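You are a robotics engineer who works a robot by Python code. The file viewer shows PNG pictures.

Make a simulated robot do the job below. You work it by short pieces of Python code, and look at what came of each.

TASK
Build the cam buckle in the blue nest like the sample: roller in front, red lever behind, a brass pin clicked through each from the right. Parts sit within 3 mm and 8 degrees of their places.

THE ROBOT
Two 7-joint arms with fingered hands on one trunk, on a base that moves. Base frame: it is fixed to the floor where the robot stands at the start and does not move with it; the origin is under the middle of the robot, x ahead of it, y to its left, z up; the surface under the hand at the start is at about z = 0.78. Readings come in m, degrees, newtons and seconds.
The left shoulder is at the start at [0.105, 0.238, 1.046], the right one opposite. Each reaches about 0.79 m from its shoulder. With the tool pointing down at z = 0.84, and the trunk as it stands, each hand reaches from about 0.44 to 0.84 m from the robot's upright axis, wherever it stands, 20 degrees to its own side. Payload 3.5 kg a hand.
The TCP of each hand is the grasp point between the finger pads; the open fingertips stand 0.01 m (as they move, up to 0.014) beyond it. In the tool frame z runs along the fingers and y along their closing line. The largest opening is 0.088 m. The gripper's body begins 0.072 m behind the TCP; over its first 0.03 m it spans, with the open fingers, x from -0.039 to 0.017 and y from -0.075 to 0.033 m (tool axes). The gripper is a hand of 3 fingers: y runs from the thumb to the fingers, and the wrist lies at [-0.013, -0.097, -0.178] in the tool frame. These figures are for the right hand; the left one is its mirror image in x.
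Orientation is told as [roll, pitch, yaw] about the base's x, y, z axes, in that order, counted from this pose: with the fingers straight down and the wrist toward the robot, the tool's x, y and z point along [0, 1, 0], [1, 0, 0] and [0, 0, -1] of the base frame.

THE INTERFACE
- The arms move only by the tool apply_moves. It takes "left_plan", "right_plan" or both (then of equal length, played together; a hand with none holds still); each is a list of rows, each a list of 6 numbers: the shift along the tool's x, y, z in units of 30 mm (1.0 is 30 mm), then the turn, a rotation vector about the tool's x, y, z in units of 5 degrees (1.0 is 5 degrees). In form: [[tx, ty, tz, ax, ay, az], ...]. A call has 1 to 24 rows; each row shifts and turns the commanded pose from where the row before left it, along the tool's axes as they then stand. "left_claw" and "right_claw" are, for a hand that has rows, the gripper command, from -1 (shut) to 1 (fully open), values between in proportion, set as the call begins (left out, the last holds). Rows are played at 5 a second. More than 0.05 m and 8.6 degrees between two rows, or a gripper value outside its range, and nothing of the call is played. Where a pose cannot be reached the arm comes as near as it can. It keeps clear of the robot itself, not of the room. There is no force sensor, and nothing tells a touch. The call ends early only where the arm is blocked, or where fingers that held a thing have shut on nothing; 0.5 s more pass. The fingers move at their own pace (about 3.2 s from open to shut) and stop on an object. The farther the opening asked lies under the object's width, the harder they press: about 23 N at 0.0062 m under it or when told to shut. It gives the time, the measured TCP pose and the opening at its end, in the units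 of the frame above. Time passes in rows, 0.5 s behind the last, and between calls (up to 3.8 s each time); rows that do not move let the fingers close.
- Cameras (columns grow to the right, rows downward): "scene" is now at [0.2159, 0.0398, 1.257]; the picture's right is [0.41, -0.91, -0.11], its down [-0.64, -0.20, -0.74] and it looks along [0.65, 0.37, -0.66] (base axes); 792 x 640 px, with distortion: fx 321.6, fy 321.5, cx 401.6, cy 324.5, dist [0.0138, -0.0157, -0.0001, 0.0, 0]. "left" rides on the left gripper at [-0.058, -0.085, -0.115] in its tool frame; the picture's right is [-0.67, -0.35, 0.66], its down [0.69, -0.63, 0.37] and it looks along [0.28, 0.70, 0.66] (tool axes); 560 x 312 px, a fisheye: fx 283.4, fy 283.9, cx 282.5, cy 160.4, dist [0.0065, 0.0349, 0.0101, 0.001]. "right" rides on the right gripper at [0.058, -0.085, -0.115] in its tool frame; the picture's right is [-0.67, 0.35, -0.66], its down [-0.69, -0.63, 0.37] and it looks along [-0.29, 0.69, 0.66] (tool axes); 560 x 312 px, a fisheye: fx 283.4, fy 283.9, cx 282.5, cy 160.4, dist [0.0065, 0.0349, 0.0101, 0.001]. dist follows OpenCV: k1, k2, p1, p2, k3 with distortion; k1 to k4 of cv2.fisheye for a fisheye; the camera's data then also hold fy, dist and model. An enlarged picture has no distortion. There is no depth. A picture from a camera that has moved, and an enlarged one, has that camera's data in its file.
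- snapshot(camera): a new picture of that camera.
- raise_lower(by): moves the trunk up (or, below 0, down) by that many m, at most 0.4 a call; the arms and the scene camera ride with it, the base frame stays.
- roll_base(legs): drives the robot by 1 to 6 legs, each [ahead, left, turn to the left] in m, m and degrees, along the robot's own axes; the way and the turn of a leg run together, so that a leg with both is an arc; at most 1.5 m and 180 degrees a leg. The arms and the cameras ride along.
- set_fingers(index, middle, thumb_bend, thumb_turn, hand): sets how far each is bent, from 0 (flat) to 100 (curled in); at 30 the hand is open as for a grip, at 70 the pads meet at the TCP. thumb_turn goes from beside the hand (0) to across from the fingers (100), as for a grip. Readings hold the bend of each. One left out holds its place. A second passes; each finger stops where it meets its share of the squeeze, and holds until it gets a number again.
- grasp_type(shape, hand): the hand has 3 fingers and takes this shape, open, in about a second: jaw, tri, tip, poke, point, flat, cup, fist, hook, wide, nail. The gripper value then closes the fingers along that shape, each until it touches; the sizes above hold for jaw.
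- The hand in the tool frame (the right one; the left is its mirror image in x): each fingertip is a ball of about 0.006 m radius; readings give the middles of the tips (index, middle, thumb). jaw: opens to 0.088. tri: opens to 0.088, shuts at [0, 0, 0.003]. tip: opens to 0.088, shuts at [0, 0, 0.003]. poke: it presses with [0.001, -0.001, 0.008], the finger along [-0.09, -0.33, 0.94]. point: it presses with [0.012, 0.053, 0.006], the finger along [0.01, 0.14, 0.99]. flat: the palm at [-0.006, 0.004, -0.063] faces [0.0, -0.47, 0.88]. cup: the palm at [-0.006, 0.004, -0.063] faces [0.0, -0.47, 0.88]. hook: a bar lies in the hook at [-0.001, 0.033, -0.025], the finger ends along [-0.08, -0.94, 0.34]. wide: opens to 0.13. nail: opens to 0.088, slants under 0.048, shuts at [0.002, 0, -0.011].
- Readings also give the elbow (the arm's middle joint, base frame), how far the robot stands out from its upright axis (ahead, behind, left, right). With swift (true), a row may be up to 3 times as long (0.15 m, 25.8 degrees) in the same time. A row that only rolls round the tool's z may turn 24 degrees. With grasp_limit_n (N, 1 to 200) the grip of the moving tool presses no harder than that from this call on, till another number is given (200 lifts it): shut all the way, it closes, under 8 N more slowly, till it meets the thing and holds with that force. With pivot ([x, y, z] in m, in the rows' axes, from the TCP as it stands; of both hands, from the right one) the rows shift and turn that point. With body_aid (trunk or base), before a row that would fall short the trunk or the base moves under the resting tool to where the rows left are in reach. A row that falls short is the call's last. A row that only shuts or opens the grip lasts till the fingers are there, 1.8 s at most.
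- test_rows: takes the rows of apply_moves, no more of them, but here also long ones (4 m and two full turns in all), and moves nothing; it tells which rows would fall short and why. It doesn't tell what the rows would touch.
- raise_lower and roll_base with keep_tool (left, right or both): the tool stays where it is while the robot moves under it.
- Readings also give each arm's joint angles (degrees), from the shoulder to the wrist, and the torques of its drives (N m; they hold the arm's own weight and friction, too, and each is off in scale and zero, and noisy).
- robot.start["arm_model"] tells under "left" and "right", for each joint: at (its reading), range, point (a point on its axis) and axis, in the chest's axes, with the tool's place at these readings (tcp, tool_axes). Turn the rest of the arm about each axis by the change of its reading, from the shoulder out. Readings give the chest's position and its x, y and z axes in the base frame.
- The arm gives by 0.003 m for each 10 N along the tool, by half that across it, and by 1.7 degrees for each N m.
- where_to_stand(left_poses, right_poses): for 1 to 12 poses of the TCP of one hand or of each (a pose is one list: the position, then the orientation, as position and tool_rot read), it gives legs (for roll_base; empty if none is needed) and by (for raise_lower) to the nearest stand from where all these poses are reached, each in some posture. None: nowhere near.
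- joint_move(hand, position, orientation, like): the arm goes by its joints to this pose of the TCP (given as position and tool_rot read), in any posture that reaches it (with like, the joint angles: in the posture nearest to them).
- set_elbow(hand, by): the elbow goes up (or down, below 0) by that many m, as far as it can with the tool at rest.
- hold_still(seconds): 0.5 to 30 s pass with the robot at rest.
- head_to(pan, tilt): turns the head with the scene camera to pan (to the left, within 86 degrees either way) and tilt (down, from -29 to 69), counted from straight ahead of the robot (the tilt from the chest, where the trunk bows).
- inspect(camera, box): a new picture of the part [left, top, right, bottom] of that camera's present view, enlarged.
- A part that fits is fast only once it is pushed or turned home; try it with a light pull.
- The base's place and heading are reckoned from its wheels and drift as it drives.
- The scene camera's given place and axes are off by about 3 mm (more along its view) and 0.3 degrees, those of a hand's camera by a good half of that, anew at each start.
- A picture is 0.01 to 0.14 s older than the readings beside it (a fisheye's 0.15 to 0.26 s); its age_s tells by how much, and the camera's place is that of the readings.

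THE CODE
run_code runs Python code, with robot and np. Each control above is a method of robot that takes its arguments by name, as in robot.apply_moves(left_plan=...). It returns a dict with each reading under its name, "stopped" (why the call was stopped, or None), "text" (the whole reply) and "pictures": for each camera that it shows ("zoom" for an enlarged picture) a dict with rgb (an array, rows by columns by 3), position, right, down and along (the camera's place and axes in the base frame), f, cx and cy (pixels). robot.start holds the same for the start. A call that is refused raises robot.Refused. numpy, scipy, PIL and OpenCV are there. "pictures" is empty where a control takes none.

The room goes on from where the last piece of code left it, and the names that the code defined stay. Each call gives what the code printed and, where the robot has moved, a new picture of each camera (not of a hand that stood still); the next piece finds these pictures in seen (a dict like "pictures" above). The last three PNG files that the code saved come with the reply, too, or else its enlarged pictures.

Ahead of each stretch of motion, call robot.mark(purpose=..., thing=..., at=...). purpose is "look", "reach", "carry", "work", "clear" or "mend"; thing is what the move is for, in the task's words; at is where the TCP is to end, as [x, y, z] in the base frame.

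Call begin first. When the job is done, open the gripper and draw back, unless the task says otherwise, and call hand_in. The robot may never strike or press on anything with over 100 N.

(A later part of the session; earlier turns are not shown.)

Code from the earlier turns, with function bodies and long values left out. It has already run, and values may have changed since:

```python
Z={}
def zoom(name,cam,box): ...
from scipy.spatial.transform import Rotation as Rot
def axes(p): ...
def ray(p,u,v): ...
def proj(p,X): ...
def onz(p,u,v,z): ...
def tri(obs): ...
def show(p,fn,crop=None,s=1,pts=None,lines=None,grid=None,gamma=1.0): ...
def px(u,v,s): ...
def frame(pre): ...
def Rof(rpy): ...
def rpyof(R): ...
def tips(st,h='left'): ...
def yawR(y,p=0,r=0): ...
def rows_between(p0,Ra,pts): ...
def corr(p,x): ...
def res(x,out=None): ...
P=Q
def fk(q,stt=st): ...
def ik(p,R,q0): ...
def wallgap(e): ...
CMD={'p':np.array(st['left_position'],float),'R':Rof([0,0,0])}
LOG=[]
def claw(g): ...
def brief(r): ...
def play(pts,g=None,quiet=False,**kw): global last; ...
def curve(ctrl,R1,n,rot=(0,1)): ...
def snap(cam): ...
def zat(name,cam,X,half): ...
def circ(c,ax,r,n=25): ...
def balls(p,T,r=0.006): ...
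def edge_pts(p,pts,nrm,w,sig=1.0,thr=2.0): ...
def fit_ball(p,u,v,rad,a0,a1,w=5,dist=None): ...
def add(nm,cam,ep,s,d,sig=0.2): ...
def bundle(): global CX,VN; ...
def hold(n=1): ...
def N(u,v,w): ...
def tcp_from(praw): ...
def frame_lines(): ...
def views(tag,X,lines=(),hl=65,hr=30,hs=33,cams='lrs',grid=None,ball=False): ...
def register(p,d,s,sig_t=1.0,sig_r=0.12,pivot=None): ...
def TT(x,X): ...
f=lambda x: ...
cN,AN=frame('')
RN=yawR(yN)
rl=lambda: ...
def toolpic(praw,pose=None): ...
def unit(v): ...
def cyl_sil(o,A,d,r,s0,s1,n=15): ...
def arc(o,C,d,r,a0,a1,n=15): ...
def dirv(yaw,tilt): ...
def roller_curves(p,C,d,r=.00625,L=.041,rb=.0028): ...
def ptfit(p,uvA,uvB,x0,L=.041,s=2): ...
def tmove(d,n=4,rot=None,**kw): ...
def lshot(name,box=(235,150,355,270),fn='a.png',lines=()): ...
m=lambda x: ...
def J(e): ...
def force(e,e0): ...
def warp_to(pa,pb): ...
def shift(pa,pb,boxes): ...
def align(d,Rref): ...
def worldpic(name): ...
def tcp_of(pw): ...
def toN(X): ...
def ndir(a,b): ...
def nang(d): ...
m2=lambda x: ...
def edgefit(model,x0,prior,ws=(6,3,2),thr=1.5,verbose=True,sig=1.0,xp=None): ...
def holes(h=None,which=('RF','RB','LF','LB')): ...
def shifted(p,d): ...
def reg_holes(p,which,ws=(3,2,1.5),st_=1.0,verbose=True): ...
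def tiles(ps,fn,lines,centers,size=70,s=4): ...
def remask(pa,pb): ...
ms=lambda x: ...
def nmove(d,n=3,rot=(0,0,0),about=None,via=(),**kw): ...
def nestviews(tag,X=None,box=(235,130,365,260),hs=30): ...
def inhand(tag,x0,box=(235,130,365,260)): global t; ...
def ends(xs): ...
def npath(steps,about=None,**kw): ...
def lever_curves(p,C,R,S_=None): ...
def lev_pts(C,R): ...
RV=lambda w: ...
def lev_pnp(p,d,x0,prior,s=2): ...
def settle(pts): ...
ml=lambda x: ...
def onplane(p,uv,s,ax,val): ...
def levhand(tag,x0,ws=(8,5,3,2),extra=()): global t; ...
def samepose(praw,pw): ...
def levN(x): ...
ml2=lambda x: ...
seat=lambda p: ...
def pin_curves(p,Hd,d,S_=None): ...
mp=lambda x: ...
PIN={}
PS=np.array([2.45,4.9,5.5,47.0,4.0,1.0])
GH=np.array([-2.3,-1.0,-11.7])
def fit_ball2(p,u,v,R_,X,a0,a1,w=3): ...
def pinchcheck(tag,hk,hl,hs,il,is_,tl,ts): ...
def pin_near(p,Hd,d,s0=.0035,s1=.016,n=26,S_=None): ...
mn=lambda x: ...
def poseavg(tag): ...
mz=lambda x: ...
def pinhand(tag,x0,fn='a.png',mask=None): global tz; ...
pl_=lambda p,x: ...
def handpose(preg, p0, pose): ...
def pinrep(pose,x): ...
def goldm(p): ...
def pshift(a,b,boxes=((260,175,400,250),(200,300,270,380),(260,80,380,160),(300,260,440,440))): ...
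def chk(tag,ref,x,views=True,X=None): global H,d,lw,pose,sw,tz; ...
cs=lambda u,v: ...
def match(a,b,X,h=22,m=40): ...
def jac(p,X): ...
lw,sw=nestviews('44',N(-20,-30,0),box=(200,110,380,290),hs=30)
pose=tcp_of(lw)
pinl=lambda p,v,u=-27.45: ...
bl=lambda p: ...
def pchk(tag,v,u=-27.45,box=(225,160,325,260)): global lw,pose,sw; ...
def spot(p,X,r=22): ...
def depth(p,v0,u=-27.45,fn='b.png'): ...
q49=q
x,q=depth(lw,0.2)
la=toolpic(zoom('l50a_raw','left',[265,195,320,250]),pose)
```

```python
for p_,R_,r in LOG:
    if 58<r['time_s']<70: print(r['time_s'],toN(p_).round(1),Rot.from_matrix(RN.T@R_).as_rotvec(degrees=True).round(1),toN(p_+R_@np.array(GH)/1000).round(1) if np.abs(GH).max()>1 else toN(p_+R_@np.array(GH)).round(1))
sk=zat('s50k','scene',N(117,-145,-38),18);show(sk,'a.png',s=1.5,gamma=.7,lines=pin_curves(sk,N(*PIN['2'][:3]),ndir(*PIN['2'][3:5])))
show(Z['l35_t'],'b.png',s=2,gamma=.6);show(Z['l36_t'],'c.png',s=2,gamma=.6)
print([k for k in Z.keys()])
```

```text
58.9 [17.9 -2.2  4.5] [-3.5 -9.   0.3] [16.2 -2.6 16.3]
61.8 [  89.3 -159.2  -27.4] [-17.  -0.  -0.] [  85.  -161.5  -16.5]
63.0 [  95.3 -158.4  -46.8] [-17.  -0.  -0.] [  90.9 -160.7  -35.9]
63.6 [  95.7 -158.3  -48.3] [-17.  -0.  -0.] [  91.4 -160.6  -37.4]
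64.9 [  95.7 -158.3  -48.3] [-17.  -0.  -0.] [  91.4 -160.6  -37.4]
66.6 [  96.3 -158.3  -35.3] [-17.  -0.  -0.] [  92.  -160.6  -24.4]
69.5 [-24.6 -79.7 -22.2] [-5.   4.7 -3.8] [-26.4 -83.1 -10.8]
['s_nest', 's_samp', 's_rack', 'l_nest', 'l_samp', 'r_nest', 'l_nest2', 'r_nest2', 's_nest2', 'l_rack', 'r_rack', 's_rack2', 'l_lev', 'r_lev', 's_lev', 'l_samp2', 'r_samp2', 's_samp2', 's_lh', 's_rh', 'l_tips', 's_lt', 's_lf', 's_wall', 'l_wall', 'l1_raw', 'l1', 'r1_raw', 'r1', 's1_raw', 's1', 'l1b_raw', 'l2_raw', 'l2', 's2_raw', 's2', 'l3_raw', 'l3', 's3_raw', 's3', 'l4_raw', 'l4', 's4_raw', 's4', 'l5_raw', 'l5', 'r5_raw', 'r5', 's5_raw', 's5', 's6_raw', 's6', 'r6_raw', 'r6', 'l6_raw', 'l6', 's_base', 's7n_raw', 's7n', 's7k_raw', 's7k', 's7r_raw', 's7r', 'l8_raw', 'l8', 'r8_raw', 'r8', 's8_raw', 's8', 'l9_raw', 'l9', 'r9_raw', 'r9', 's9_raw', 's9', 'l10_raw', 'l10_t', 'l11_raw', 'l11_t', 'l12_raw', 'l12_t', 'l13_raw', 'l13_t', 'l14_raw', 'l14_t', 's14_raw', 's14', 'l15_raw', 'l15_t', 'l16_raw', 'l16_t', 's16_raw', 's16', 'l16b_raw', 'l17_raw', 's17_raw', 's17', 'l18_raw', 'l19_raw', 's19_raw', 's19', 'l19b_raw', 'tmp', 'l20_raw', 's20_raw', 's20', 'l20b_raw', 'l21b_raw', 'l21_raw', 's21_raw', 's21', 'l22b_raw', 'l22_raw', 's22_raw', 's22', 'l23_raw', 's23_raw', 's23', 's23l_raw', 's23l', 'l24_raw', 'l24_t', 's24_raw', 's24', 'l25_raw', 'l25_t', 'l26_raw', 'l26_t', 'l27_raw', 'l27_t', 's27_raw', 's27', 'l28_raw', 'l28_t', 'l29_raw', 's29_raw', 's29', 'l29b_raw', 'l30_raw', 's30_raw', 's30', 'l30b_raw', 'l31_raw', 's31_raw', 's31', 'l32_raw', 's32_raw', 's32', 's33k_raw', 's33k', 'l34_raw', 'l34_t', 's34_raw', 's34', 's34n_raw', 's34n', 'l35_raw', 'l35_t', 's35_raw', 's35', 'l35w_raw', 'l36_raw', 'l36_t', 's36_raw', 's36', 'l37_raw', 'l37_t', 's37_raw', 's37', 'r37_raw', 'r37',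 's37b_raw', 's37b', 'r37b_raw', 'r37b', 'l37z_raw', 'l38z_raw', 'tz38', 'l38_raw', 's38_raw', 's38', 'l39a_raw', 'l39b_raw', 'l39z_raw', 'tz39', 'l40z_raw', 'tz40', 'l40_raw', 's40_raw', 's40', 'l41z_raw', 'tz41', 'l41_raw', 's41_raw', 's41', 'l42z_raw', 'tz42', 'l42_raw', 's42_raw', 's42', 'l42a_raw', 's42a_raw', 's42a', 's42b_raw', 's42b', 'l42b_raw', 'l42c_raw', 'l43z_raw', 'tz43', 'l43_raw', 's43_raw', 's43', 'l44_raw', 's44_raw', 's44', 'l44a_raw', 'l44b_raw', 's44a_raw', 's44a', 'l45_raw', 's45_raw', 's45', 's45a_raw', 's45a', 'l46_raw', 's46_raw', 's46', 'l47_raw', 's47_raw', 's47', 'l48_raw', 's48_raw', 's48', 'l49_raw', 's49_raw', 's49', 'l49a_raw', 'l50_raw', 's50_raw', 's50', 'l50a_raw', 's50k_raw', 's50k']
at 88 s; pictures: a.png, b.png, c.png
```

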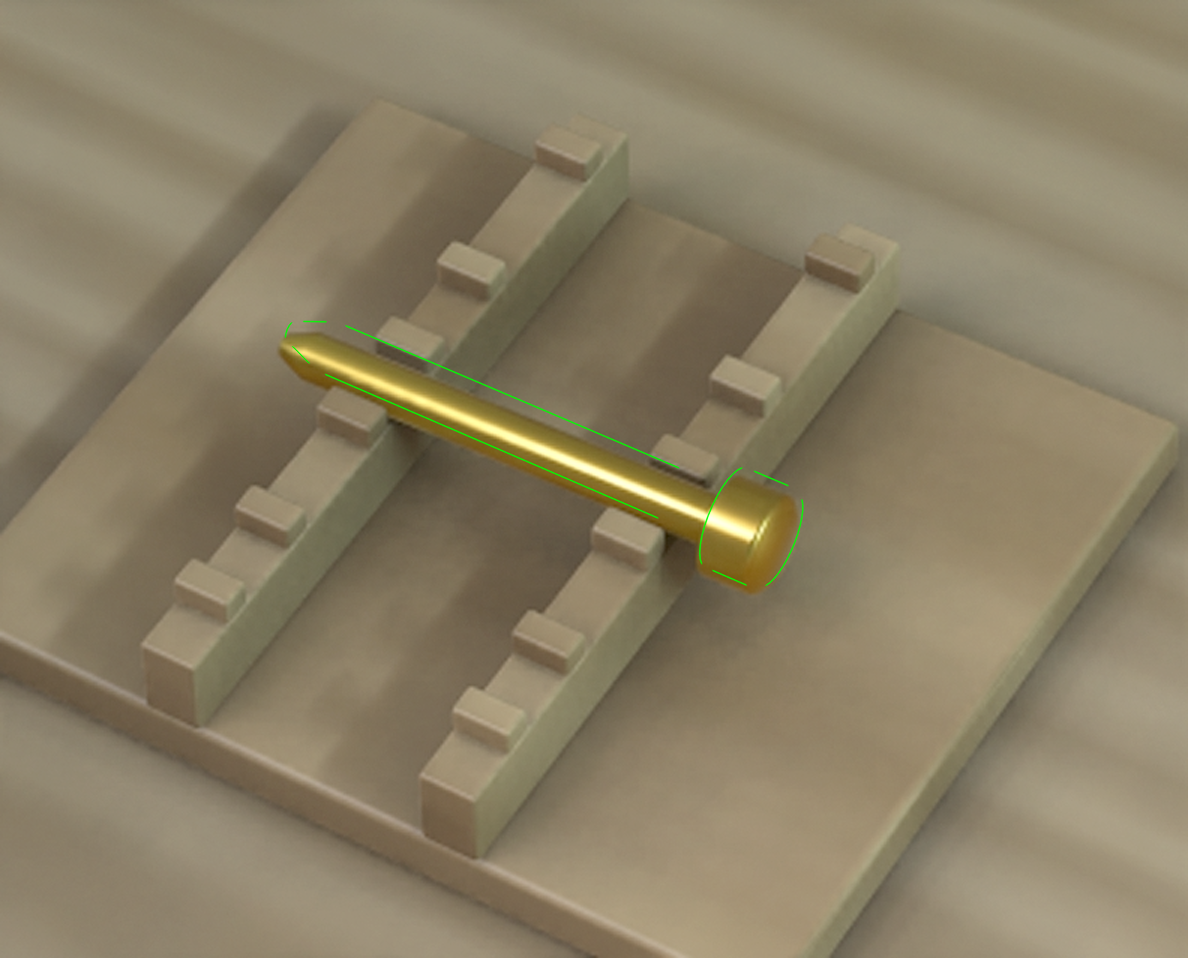

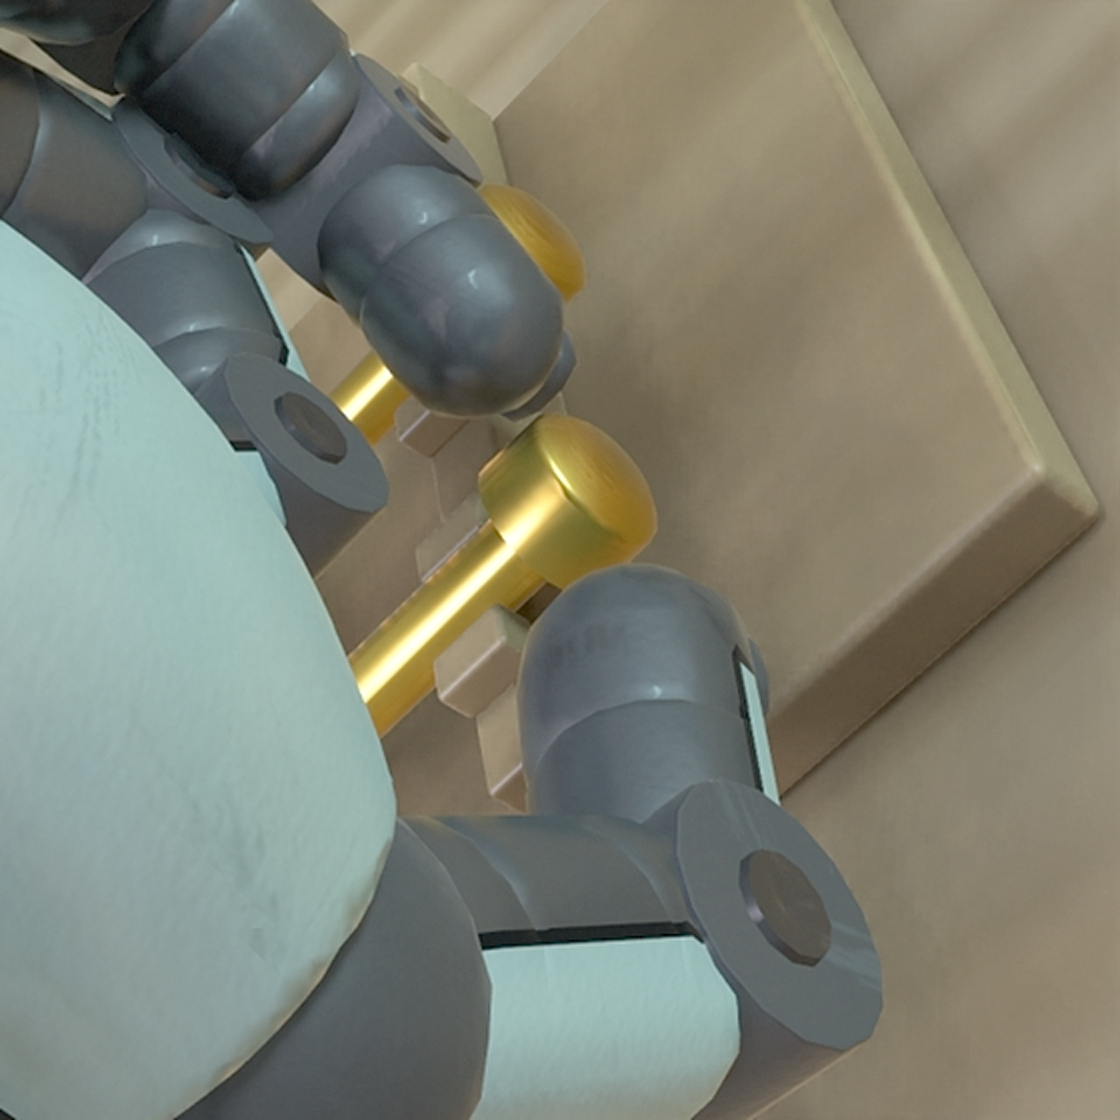

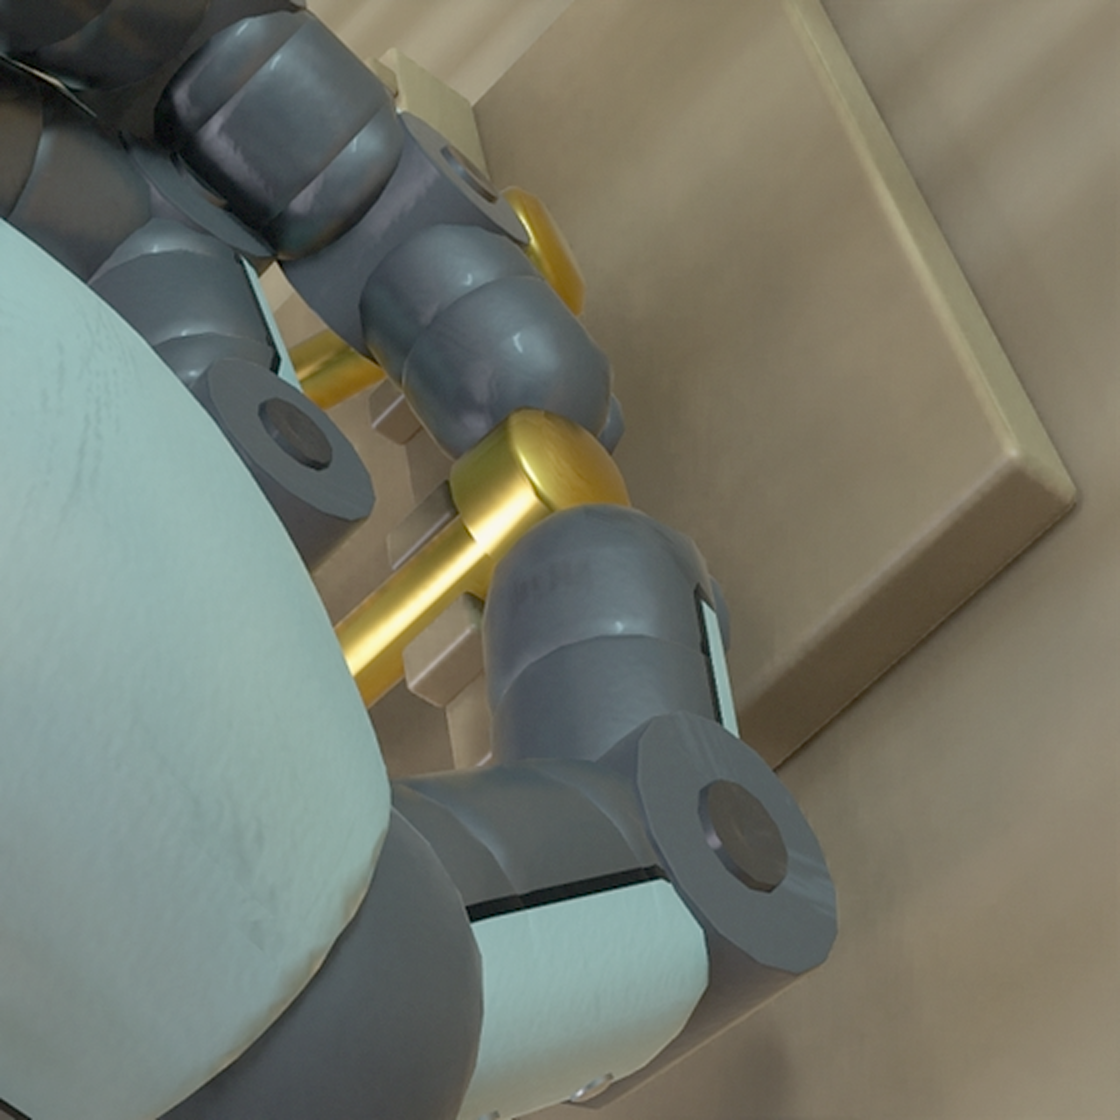

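```python
tgt=CMD['p']+AN@np.array([18,-42,28])/1000
robot.mark(purpose='clear',thing='brass pin',at=[float(a) for a in tgt])
play(curve([CMD['p']+AN@np.array([0,-24,0])/1000,tgt],CMD['R'],7))
lw,sw=nestviews('51',N(-15,-20,0),box=(170,192,290,312),hs=30);pose=tcp_of(lw)
show(lw,'b.png',s=2,gamma=.6,lines=frame_lines()+pinl(lw,-23.8)[2:6]+seat(lw))
sk=zat('s51k','scene',N(117,-145,-38),18);show(sk,'a.png',s=1.5,gamma=.7,lines=pin_curves(sk,N(*PIN['2'][:3]),ndir(*PIN['2'][3:5])),pts=[P[k] for k in['bBL','bBR','railLr','railRr','railRt']])
rk=zat('r51k','right',N(117,-145,-38),36);show(rk,'c.png',s=2,gamma=.7,lines=pin_curves(rk,N(*PIN['2'][:3]),ndir(*PIN['2'][3:5])),pts=[P[k] for k in['bBL','bBR','railLr','railRr','railRt']])
```

```text
stopped None t 89.2 pos [0.5908, 0.215, 0.8577] rot [5.7, -5.3, -9.3] gap 0.0471 bend [70.0, 93.0, 100.0, 27.0]
 cmd [0.5905 0.2137 0.8565] [ 5.72 -5.21 -9.35] err mm [0.3 1.3 1.2]
 tips [[-0.0015, 0.0026, 0.0031], [0.0082, -0.0031, -0.0393], [-0.0353, 0.0003, -0.0494]] elbow [0.3031, 0.4543, 0.9847] wall 0.104
 q [38.4, 77.4, -20.3, 134.0, 73.6, -89.6, 76.5] tau [5.6, 7.96, 7.42, 0.45, -0.38, 0.23, 0.01] chest [0.148, -0.0591, 1.0514] base [0.0954, -0.0611, 0.0]
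at 89 s; pictures: scene, right, left, b.png, a.png, c.png
```

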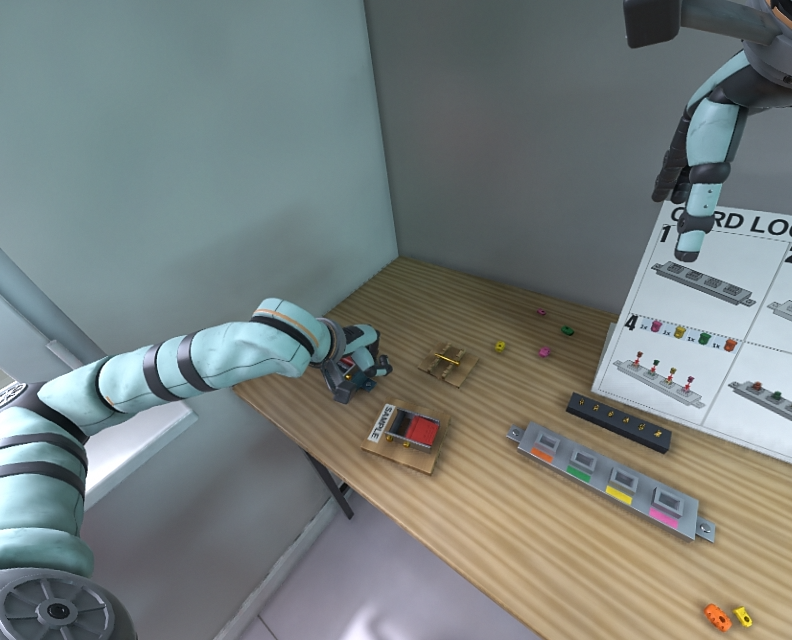

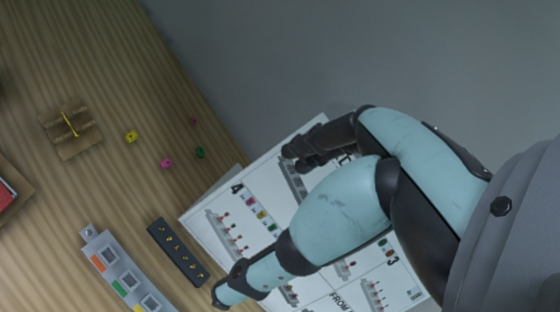

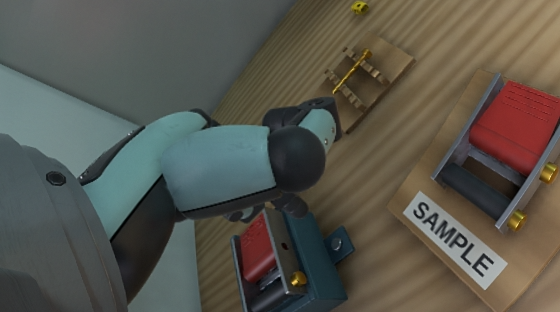

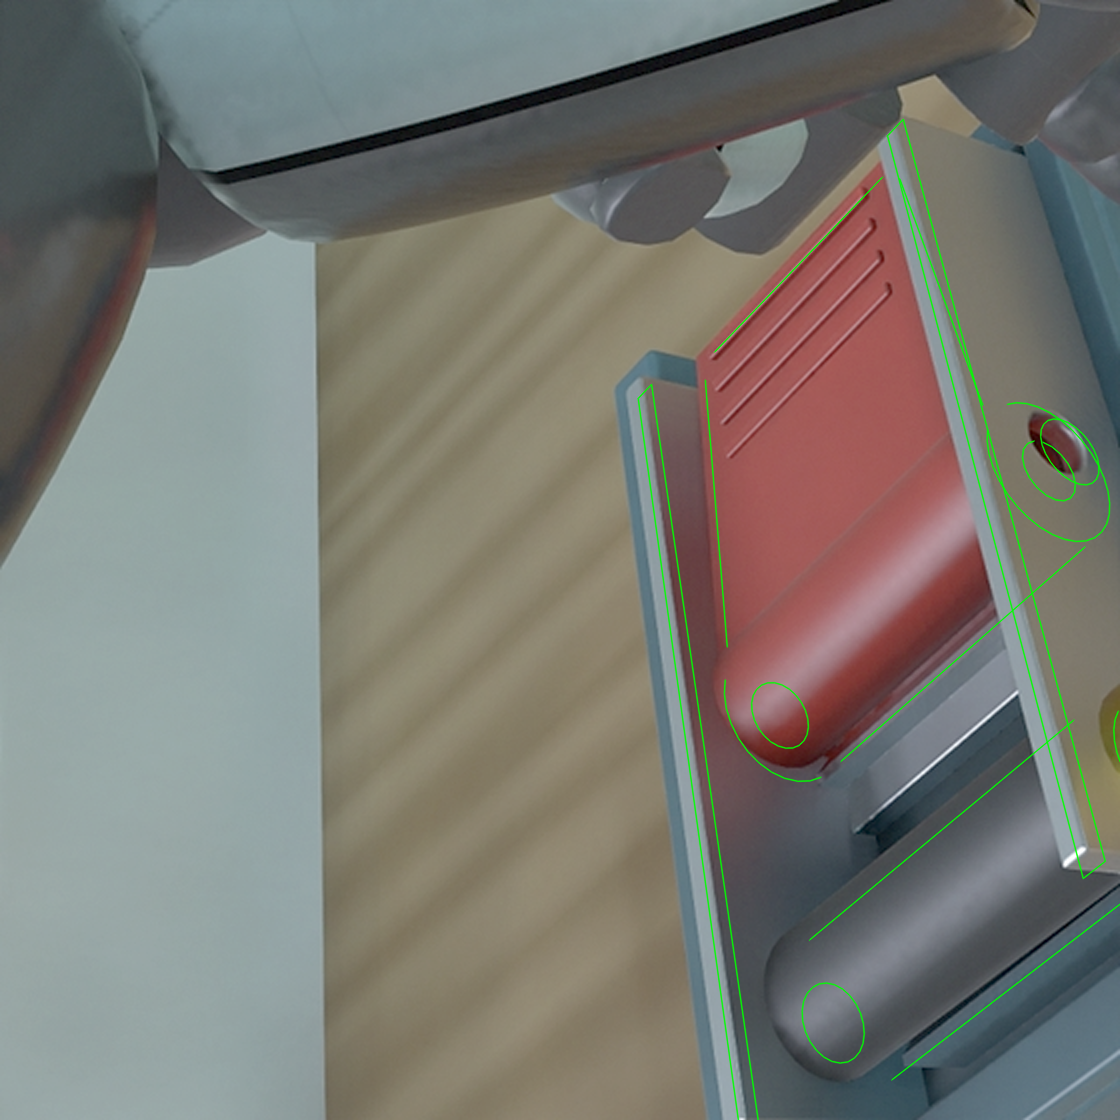

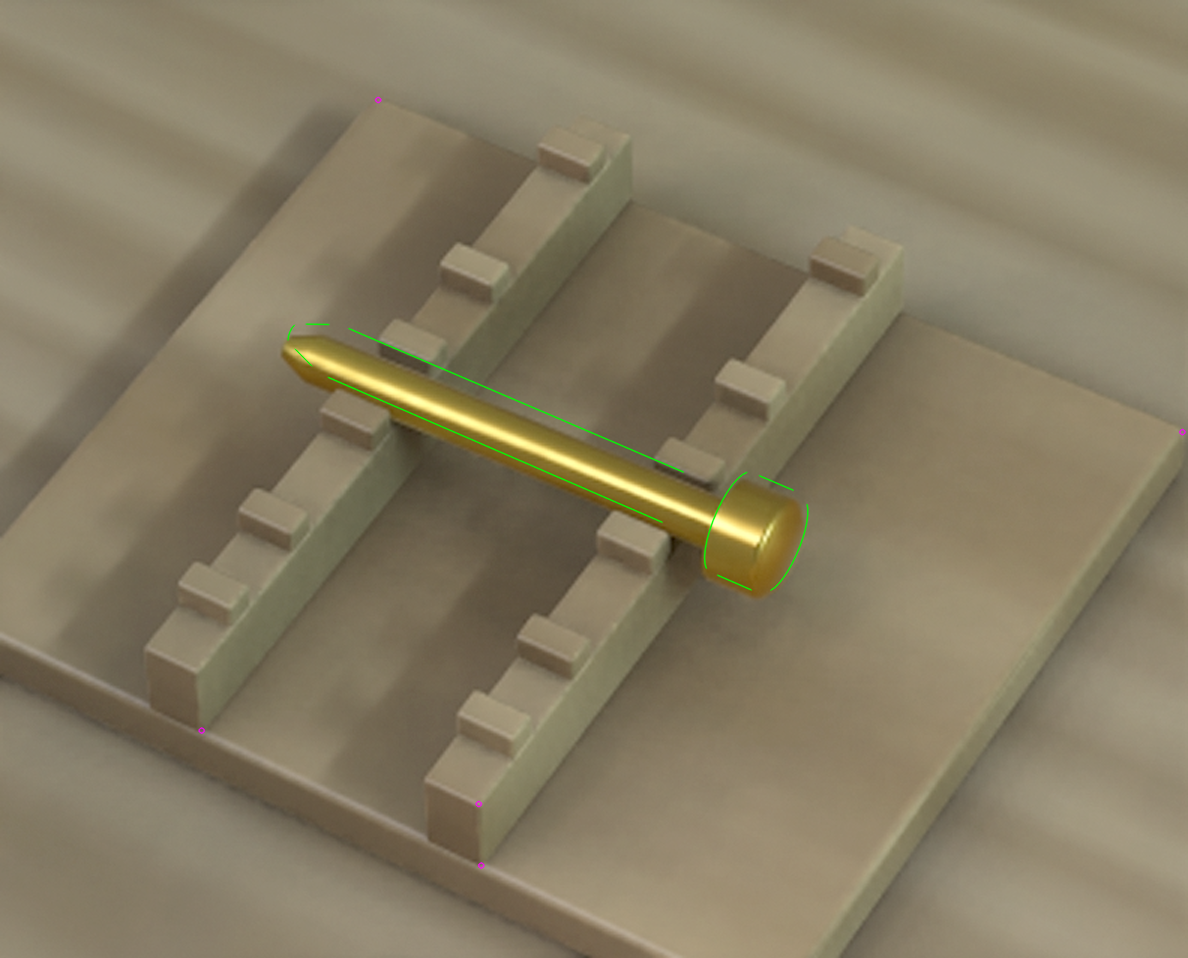

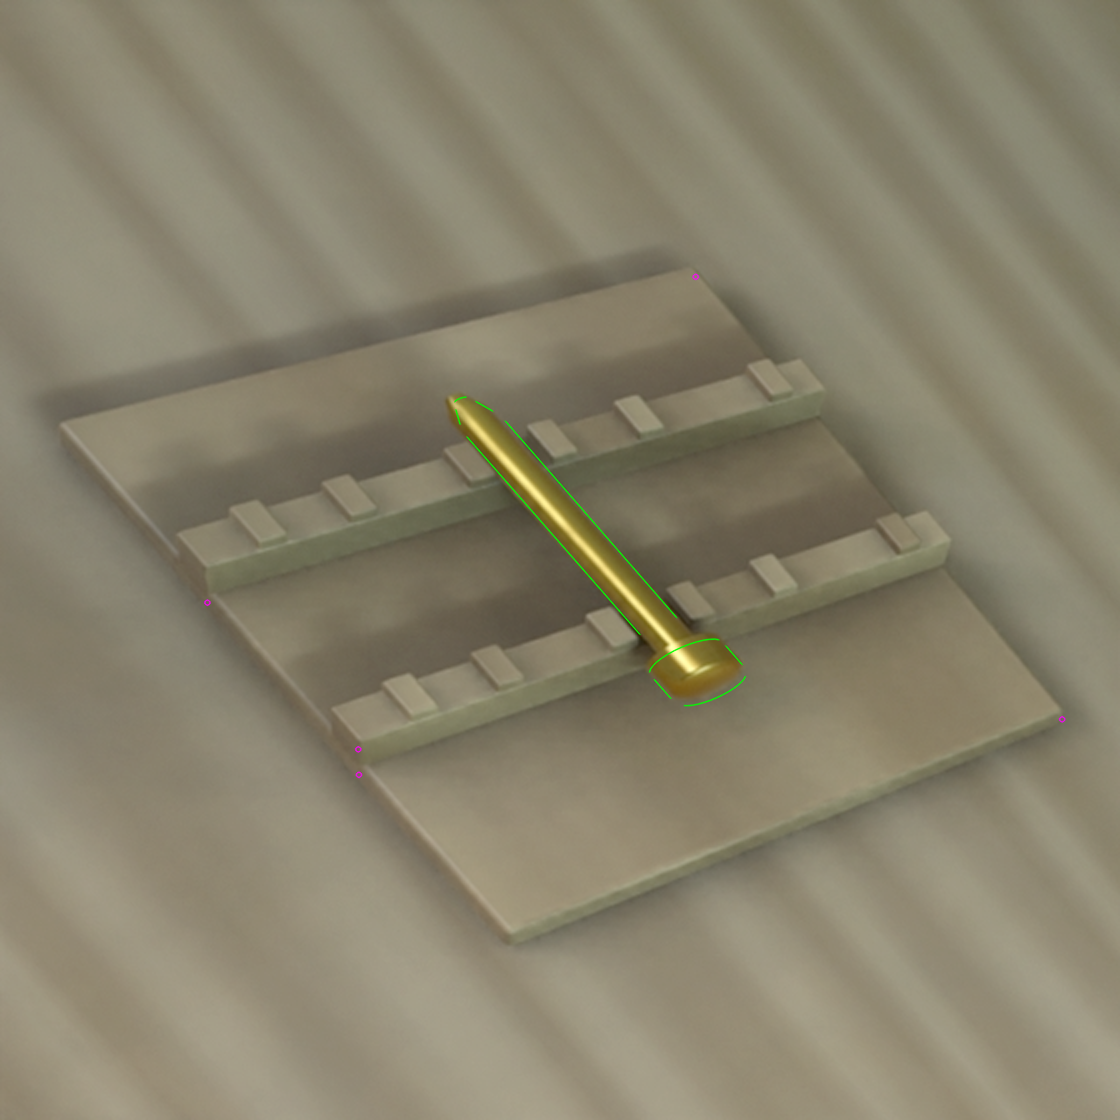

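```python
x=edgefit(lambda x:[(sk,pin_curves(sk,N(*x[:3]),ndir(*x[3:5])))],np.array(PIN['2'])+[-1.2,0,0,-.5,0],np.array([1,1,.05,1,.1]),ws=(5,3,2));PIN['2b']=x
H2=N(*x[:3])-ndir(*x[3:5])*.00275;print(toN(H2))
R2=AN@RV([0,0,-x[3]-1.5])@RV([8,0,0])@RV([0,2,0])@AN.T@RN
GHm=np.array([-2.0,-1,-11.5])/1000
g2=H2-R2@GHm;hov=g2+np.array([0,0,.016]);print(rpyof(R2),toN(g2),AN.T@R2[:,1])
robot.mark(purpose='reach',thing='brass pin',at=[float(a) for a in g2])
pts=settle(curve([hov+AN@np.array([-25,20,22])/1000,hov],R2,13))
t=robot.test_rows(left_plan=rows_between(CMD['p'],CMD['R'],pts));print(t['text'][:200])
if 'every row is in reach' in t['text']:
    last=robot.grasp_type(shape='nail',hand='left');brief(last)
    play(pts,g=.0155)
    t52=lshot('l52',box=(235,150,355,270),lines=[])
    sk=zat('s52k','scene',N(117,-155,-28),18);show(sk,'b.png',s=1.5,gamma=.6)
    rk=zat('r52k','right',N(117,-155,-28),30);show(rk,'c.png',s=2,gamma=.6)
```

```text
fit [ 116.359 -158.786  -35.668   -2.066    0.632] sd [0.05 0.03 0.05 0.14 0.18] n [(93, 101)] med px 0.55
[ 116.4581 -161.5342  -35.6978]
[  8.0048   1.9805 -11.4174] [ 117.0207 -157.9436  -46.8352] [ 0.9993  0.0147 -0.0346]
every row is in reach
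left fingertips at the last pose, as now bent (base frame): [[0.696, 0.095, 0.8], [0.693, 0.1, 0.845], [0.688, 0.055, 0.847]]
stopped None t 90.1 pos [0.5906, 0.2152, 0.8574] rot [5.7, -5.3, -9.3] gap 0.079 bend [32.0, 93.0, 35.0, 95.0]
 cmd [0.5905 0.2137 0.8565] [ 5.72 -5.21 -9.35] err mm [0.1 1.5 0.9]
 tips [[0.0006, 0.0453, 0.0028], [0.0082, -0.0031, -0.0393], [-0.0054, -0.0473, 0.0018]] elbow [0.3031, 0.4543, 0.9847] wall 0.104
 q [38.3, 77.4, -20.3, 134.0, 73.5, -89.4, 76.4] tau [6.15, 7.83, 7.03, 0.4, -0.39, 0.15, 0.04] chest [0.1479, -0.059, 1.0514] base [0.0954, -0.0611, 0.0]
stopped None t 93.4 pos [0.6936, 0.0967, 0.8032] rot [8.0, 1.8, -11.4] gap 0.0149 bend [72.0, 93.0, 50.0, 100.0]
 cmd [0.6935 0.0962 0.8045] [  8.     1.98 -11.42] err mm [ 0.1  0.5 -1.3]
 tips [[-0.0021, 0.0142, -0.0103], [0.0069, -0.0031, -0.0397], [-0.0015, -0.0137, -0.0111]] elbow [0.4347, 0.3294, 0.9271] wall 0.196
 q [64.0, 46.3, -42.3, 104.2, 68.7, -102.3, 74.7] tau [10.52, 4.53, 7.36, 2.01, -0.36, 0.19, 0.02] chest [0.1494, -0.0604, 1.0524] base [0.0954, -0.0611, 0.0]
settled [0.6941 0.0966 0.8036] [  8.06   1.87 -11.26] -cmd [ 0.6  0.4 -0.9]
at 93 s; pictures: scene, left, a.png, b.png, c.png
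```

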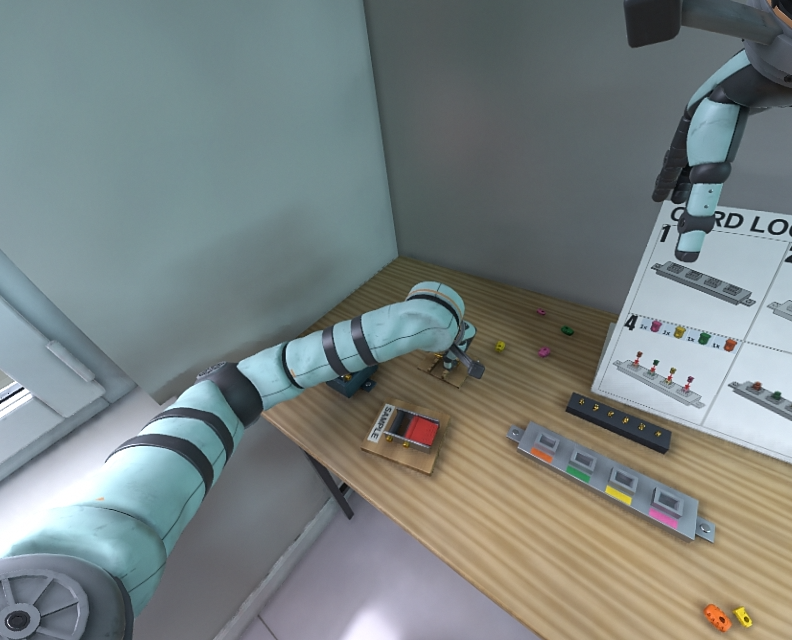

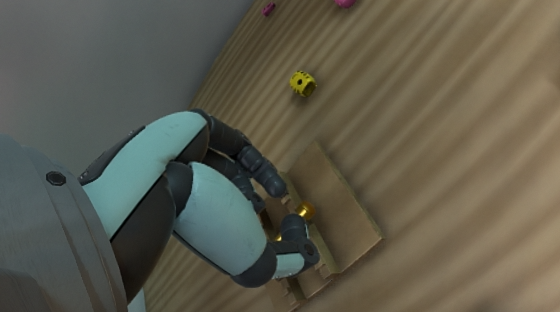

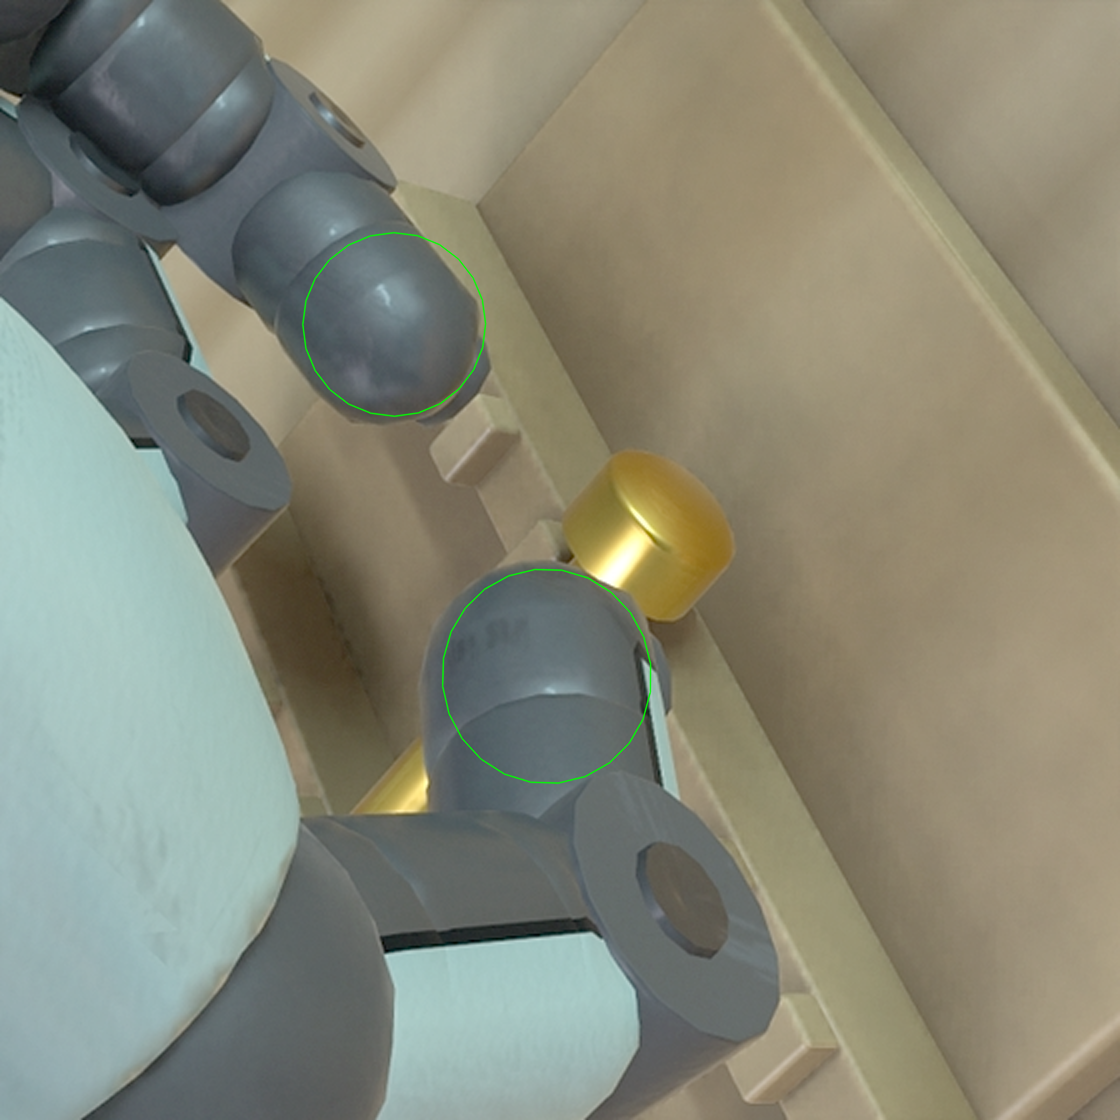

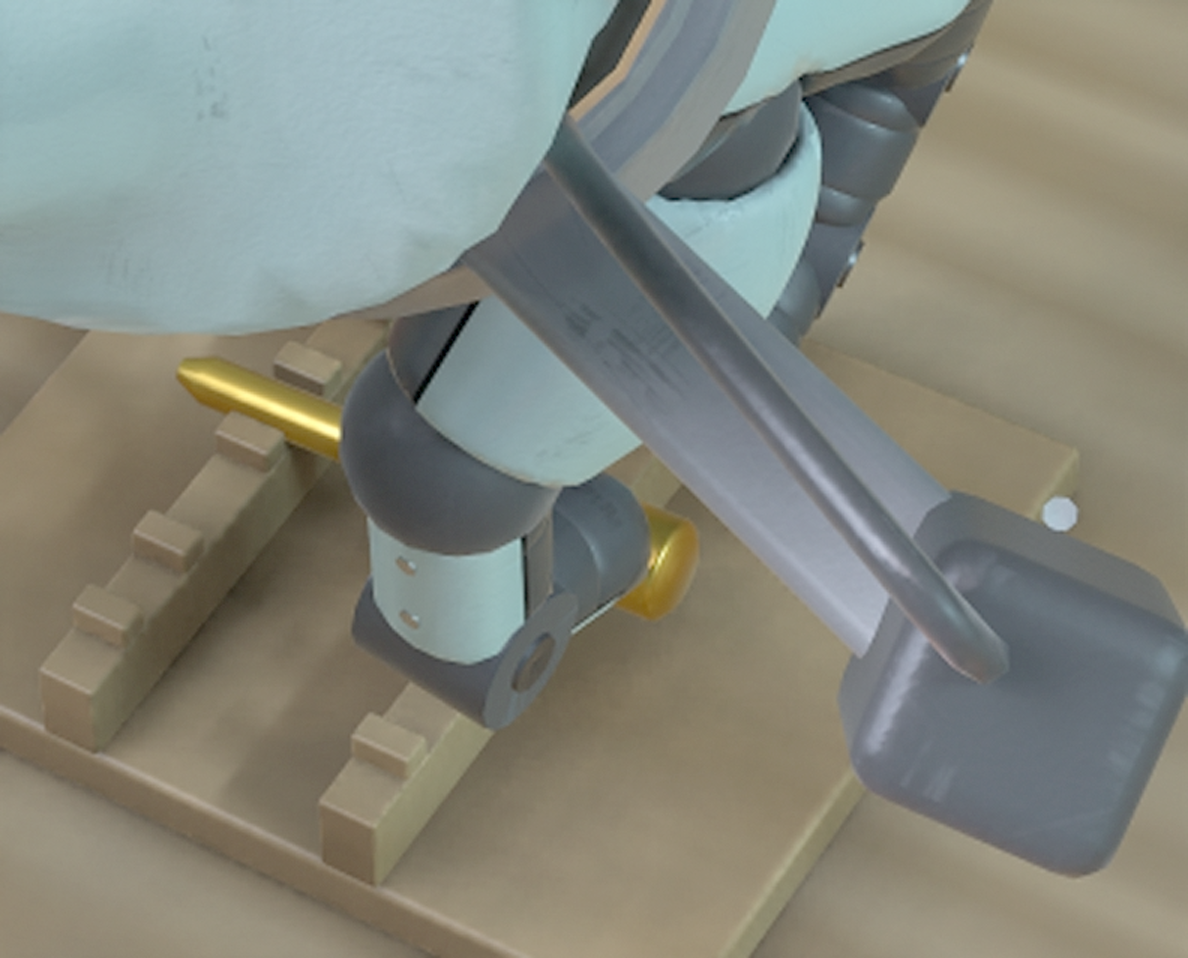

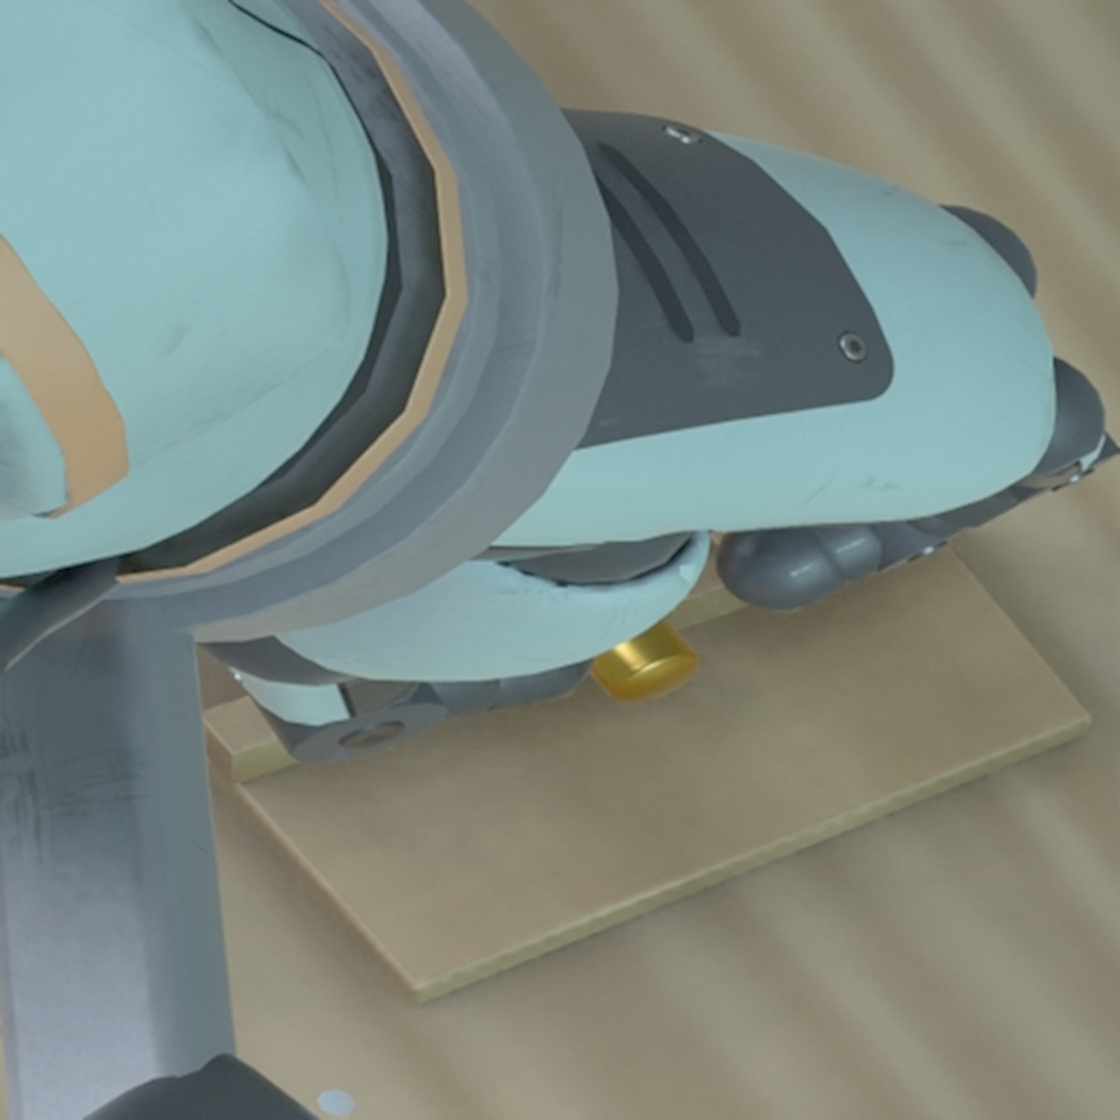

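```python
a,b=tcp_from(Z['l52_raw']);pose=((a+np.array(last['left_position'])+CMD['p'])/3,Rot.from_matrix([b,Rof(last['left_tool_rot']),CMD['R']]).mean().as_matrix())
dT=pose[1].T@ndir(*PIN['2b'][3:5]);h0=pose[1].T@(N(*PIN['2b'][:3])-pose[0])*1000;print('pred underside tool',h0.round(2),dT)
tq=toolpic(zoom('l52z_raw','left',[275,180,335,240]))
def headc(p,Hd,d):
    o=p['position'];rs,rh,lh=PS[:3]/1000
    return cyl_sil(o,Hd,d,rh,-lh+.0012,-.0008,8)+[arc(o,Hd,d,rh,-85,-35,8),arc(o,Hd,d,rh,45,85,8),arc(o,Hd-d*lh,d,rh-.0004,110,250,14)]
mod=lambda x:[(tq,headc(tq,x/1000,dT))]
h1=edgefit(mod,h0,np.array([1,1,1]),ws=(20,12,6,4),thr=.6,sig=1.5)
show(tq,'a.png',s=2,gamma=.7,lines=mod(h1)[0][1]);print('diff nest',AN.T@pose[1]@(h1-h0))
lwp=toolpic(Z['l52_raw'],pose)
o={'tIP':((lwp,*px(687,897,2)),(rk,*px(371,735,2)),(sk,*px(534,665,1.5))),'iDIP':((lwp,*px(340,117,2)),(rk,*px(931,551,2)),(sk,*px(853,267,1.5))),'iball':((lwp,*px(385,328,2)),(rk,*px(778,565,2))),'face':((lwp,*px(673,513,2)),(rk,*px(655,676,2)),(sk,*px(670,570,1.5)))}
for k,v in o.items():
    X,r=tri(v);print(k,toN(X).round(1),(pose[1].T@(X-pose[0])*1000).round(1),r)
Hh_=pose[0]+pose[1]@h1/1000
show(rk,'c.png',s=2,gamma=.6,lines=headc(rk,Hh_,pose[1]@dT)+balls(rk,pose[0]+np.array(last['left_fingertips'])[[0,2]]@pose[1].T),pts=[P[k] for k in['bBR','bFR','railRr','railRt']])
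```

```text
pred underside tool [-1.74 -0.71  3.91] [ 0.9914 -0.0207  0.1293]
fit [-1.112  0.309  5.898] sd [0.12 0.17 0.24] n [(46, 46)] med px 0.47
diff nest [ 0.9439  0.9109 -1.9095]
tIP [  84.2 -168.2  -12.9] [ -7.5 -33.7 -18.8] [0.22, 0.03, 0.25]
iDIP [ 145.  -166.6  -19.5] [ -7.6  27.2 -14.1] [0.33, 0.13, 0.27]
iball [ 130.3 -161.7  -20.2] [ -2.6  12.7 -12.3] [0.16, 0.16]
face [ 116.9 -163.3  -36.6] [-6.4 -0.2  4.2] [0.33, 0.17, 0.24]
at 93 s; pictures: a.png, c.png
```

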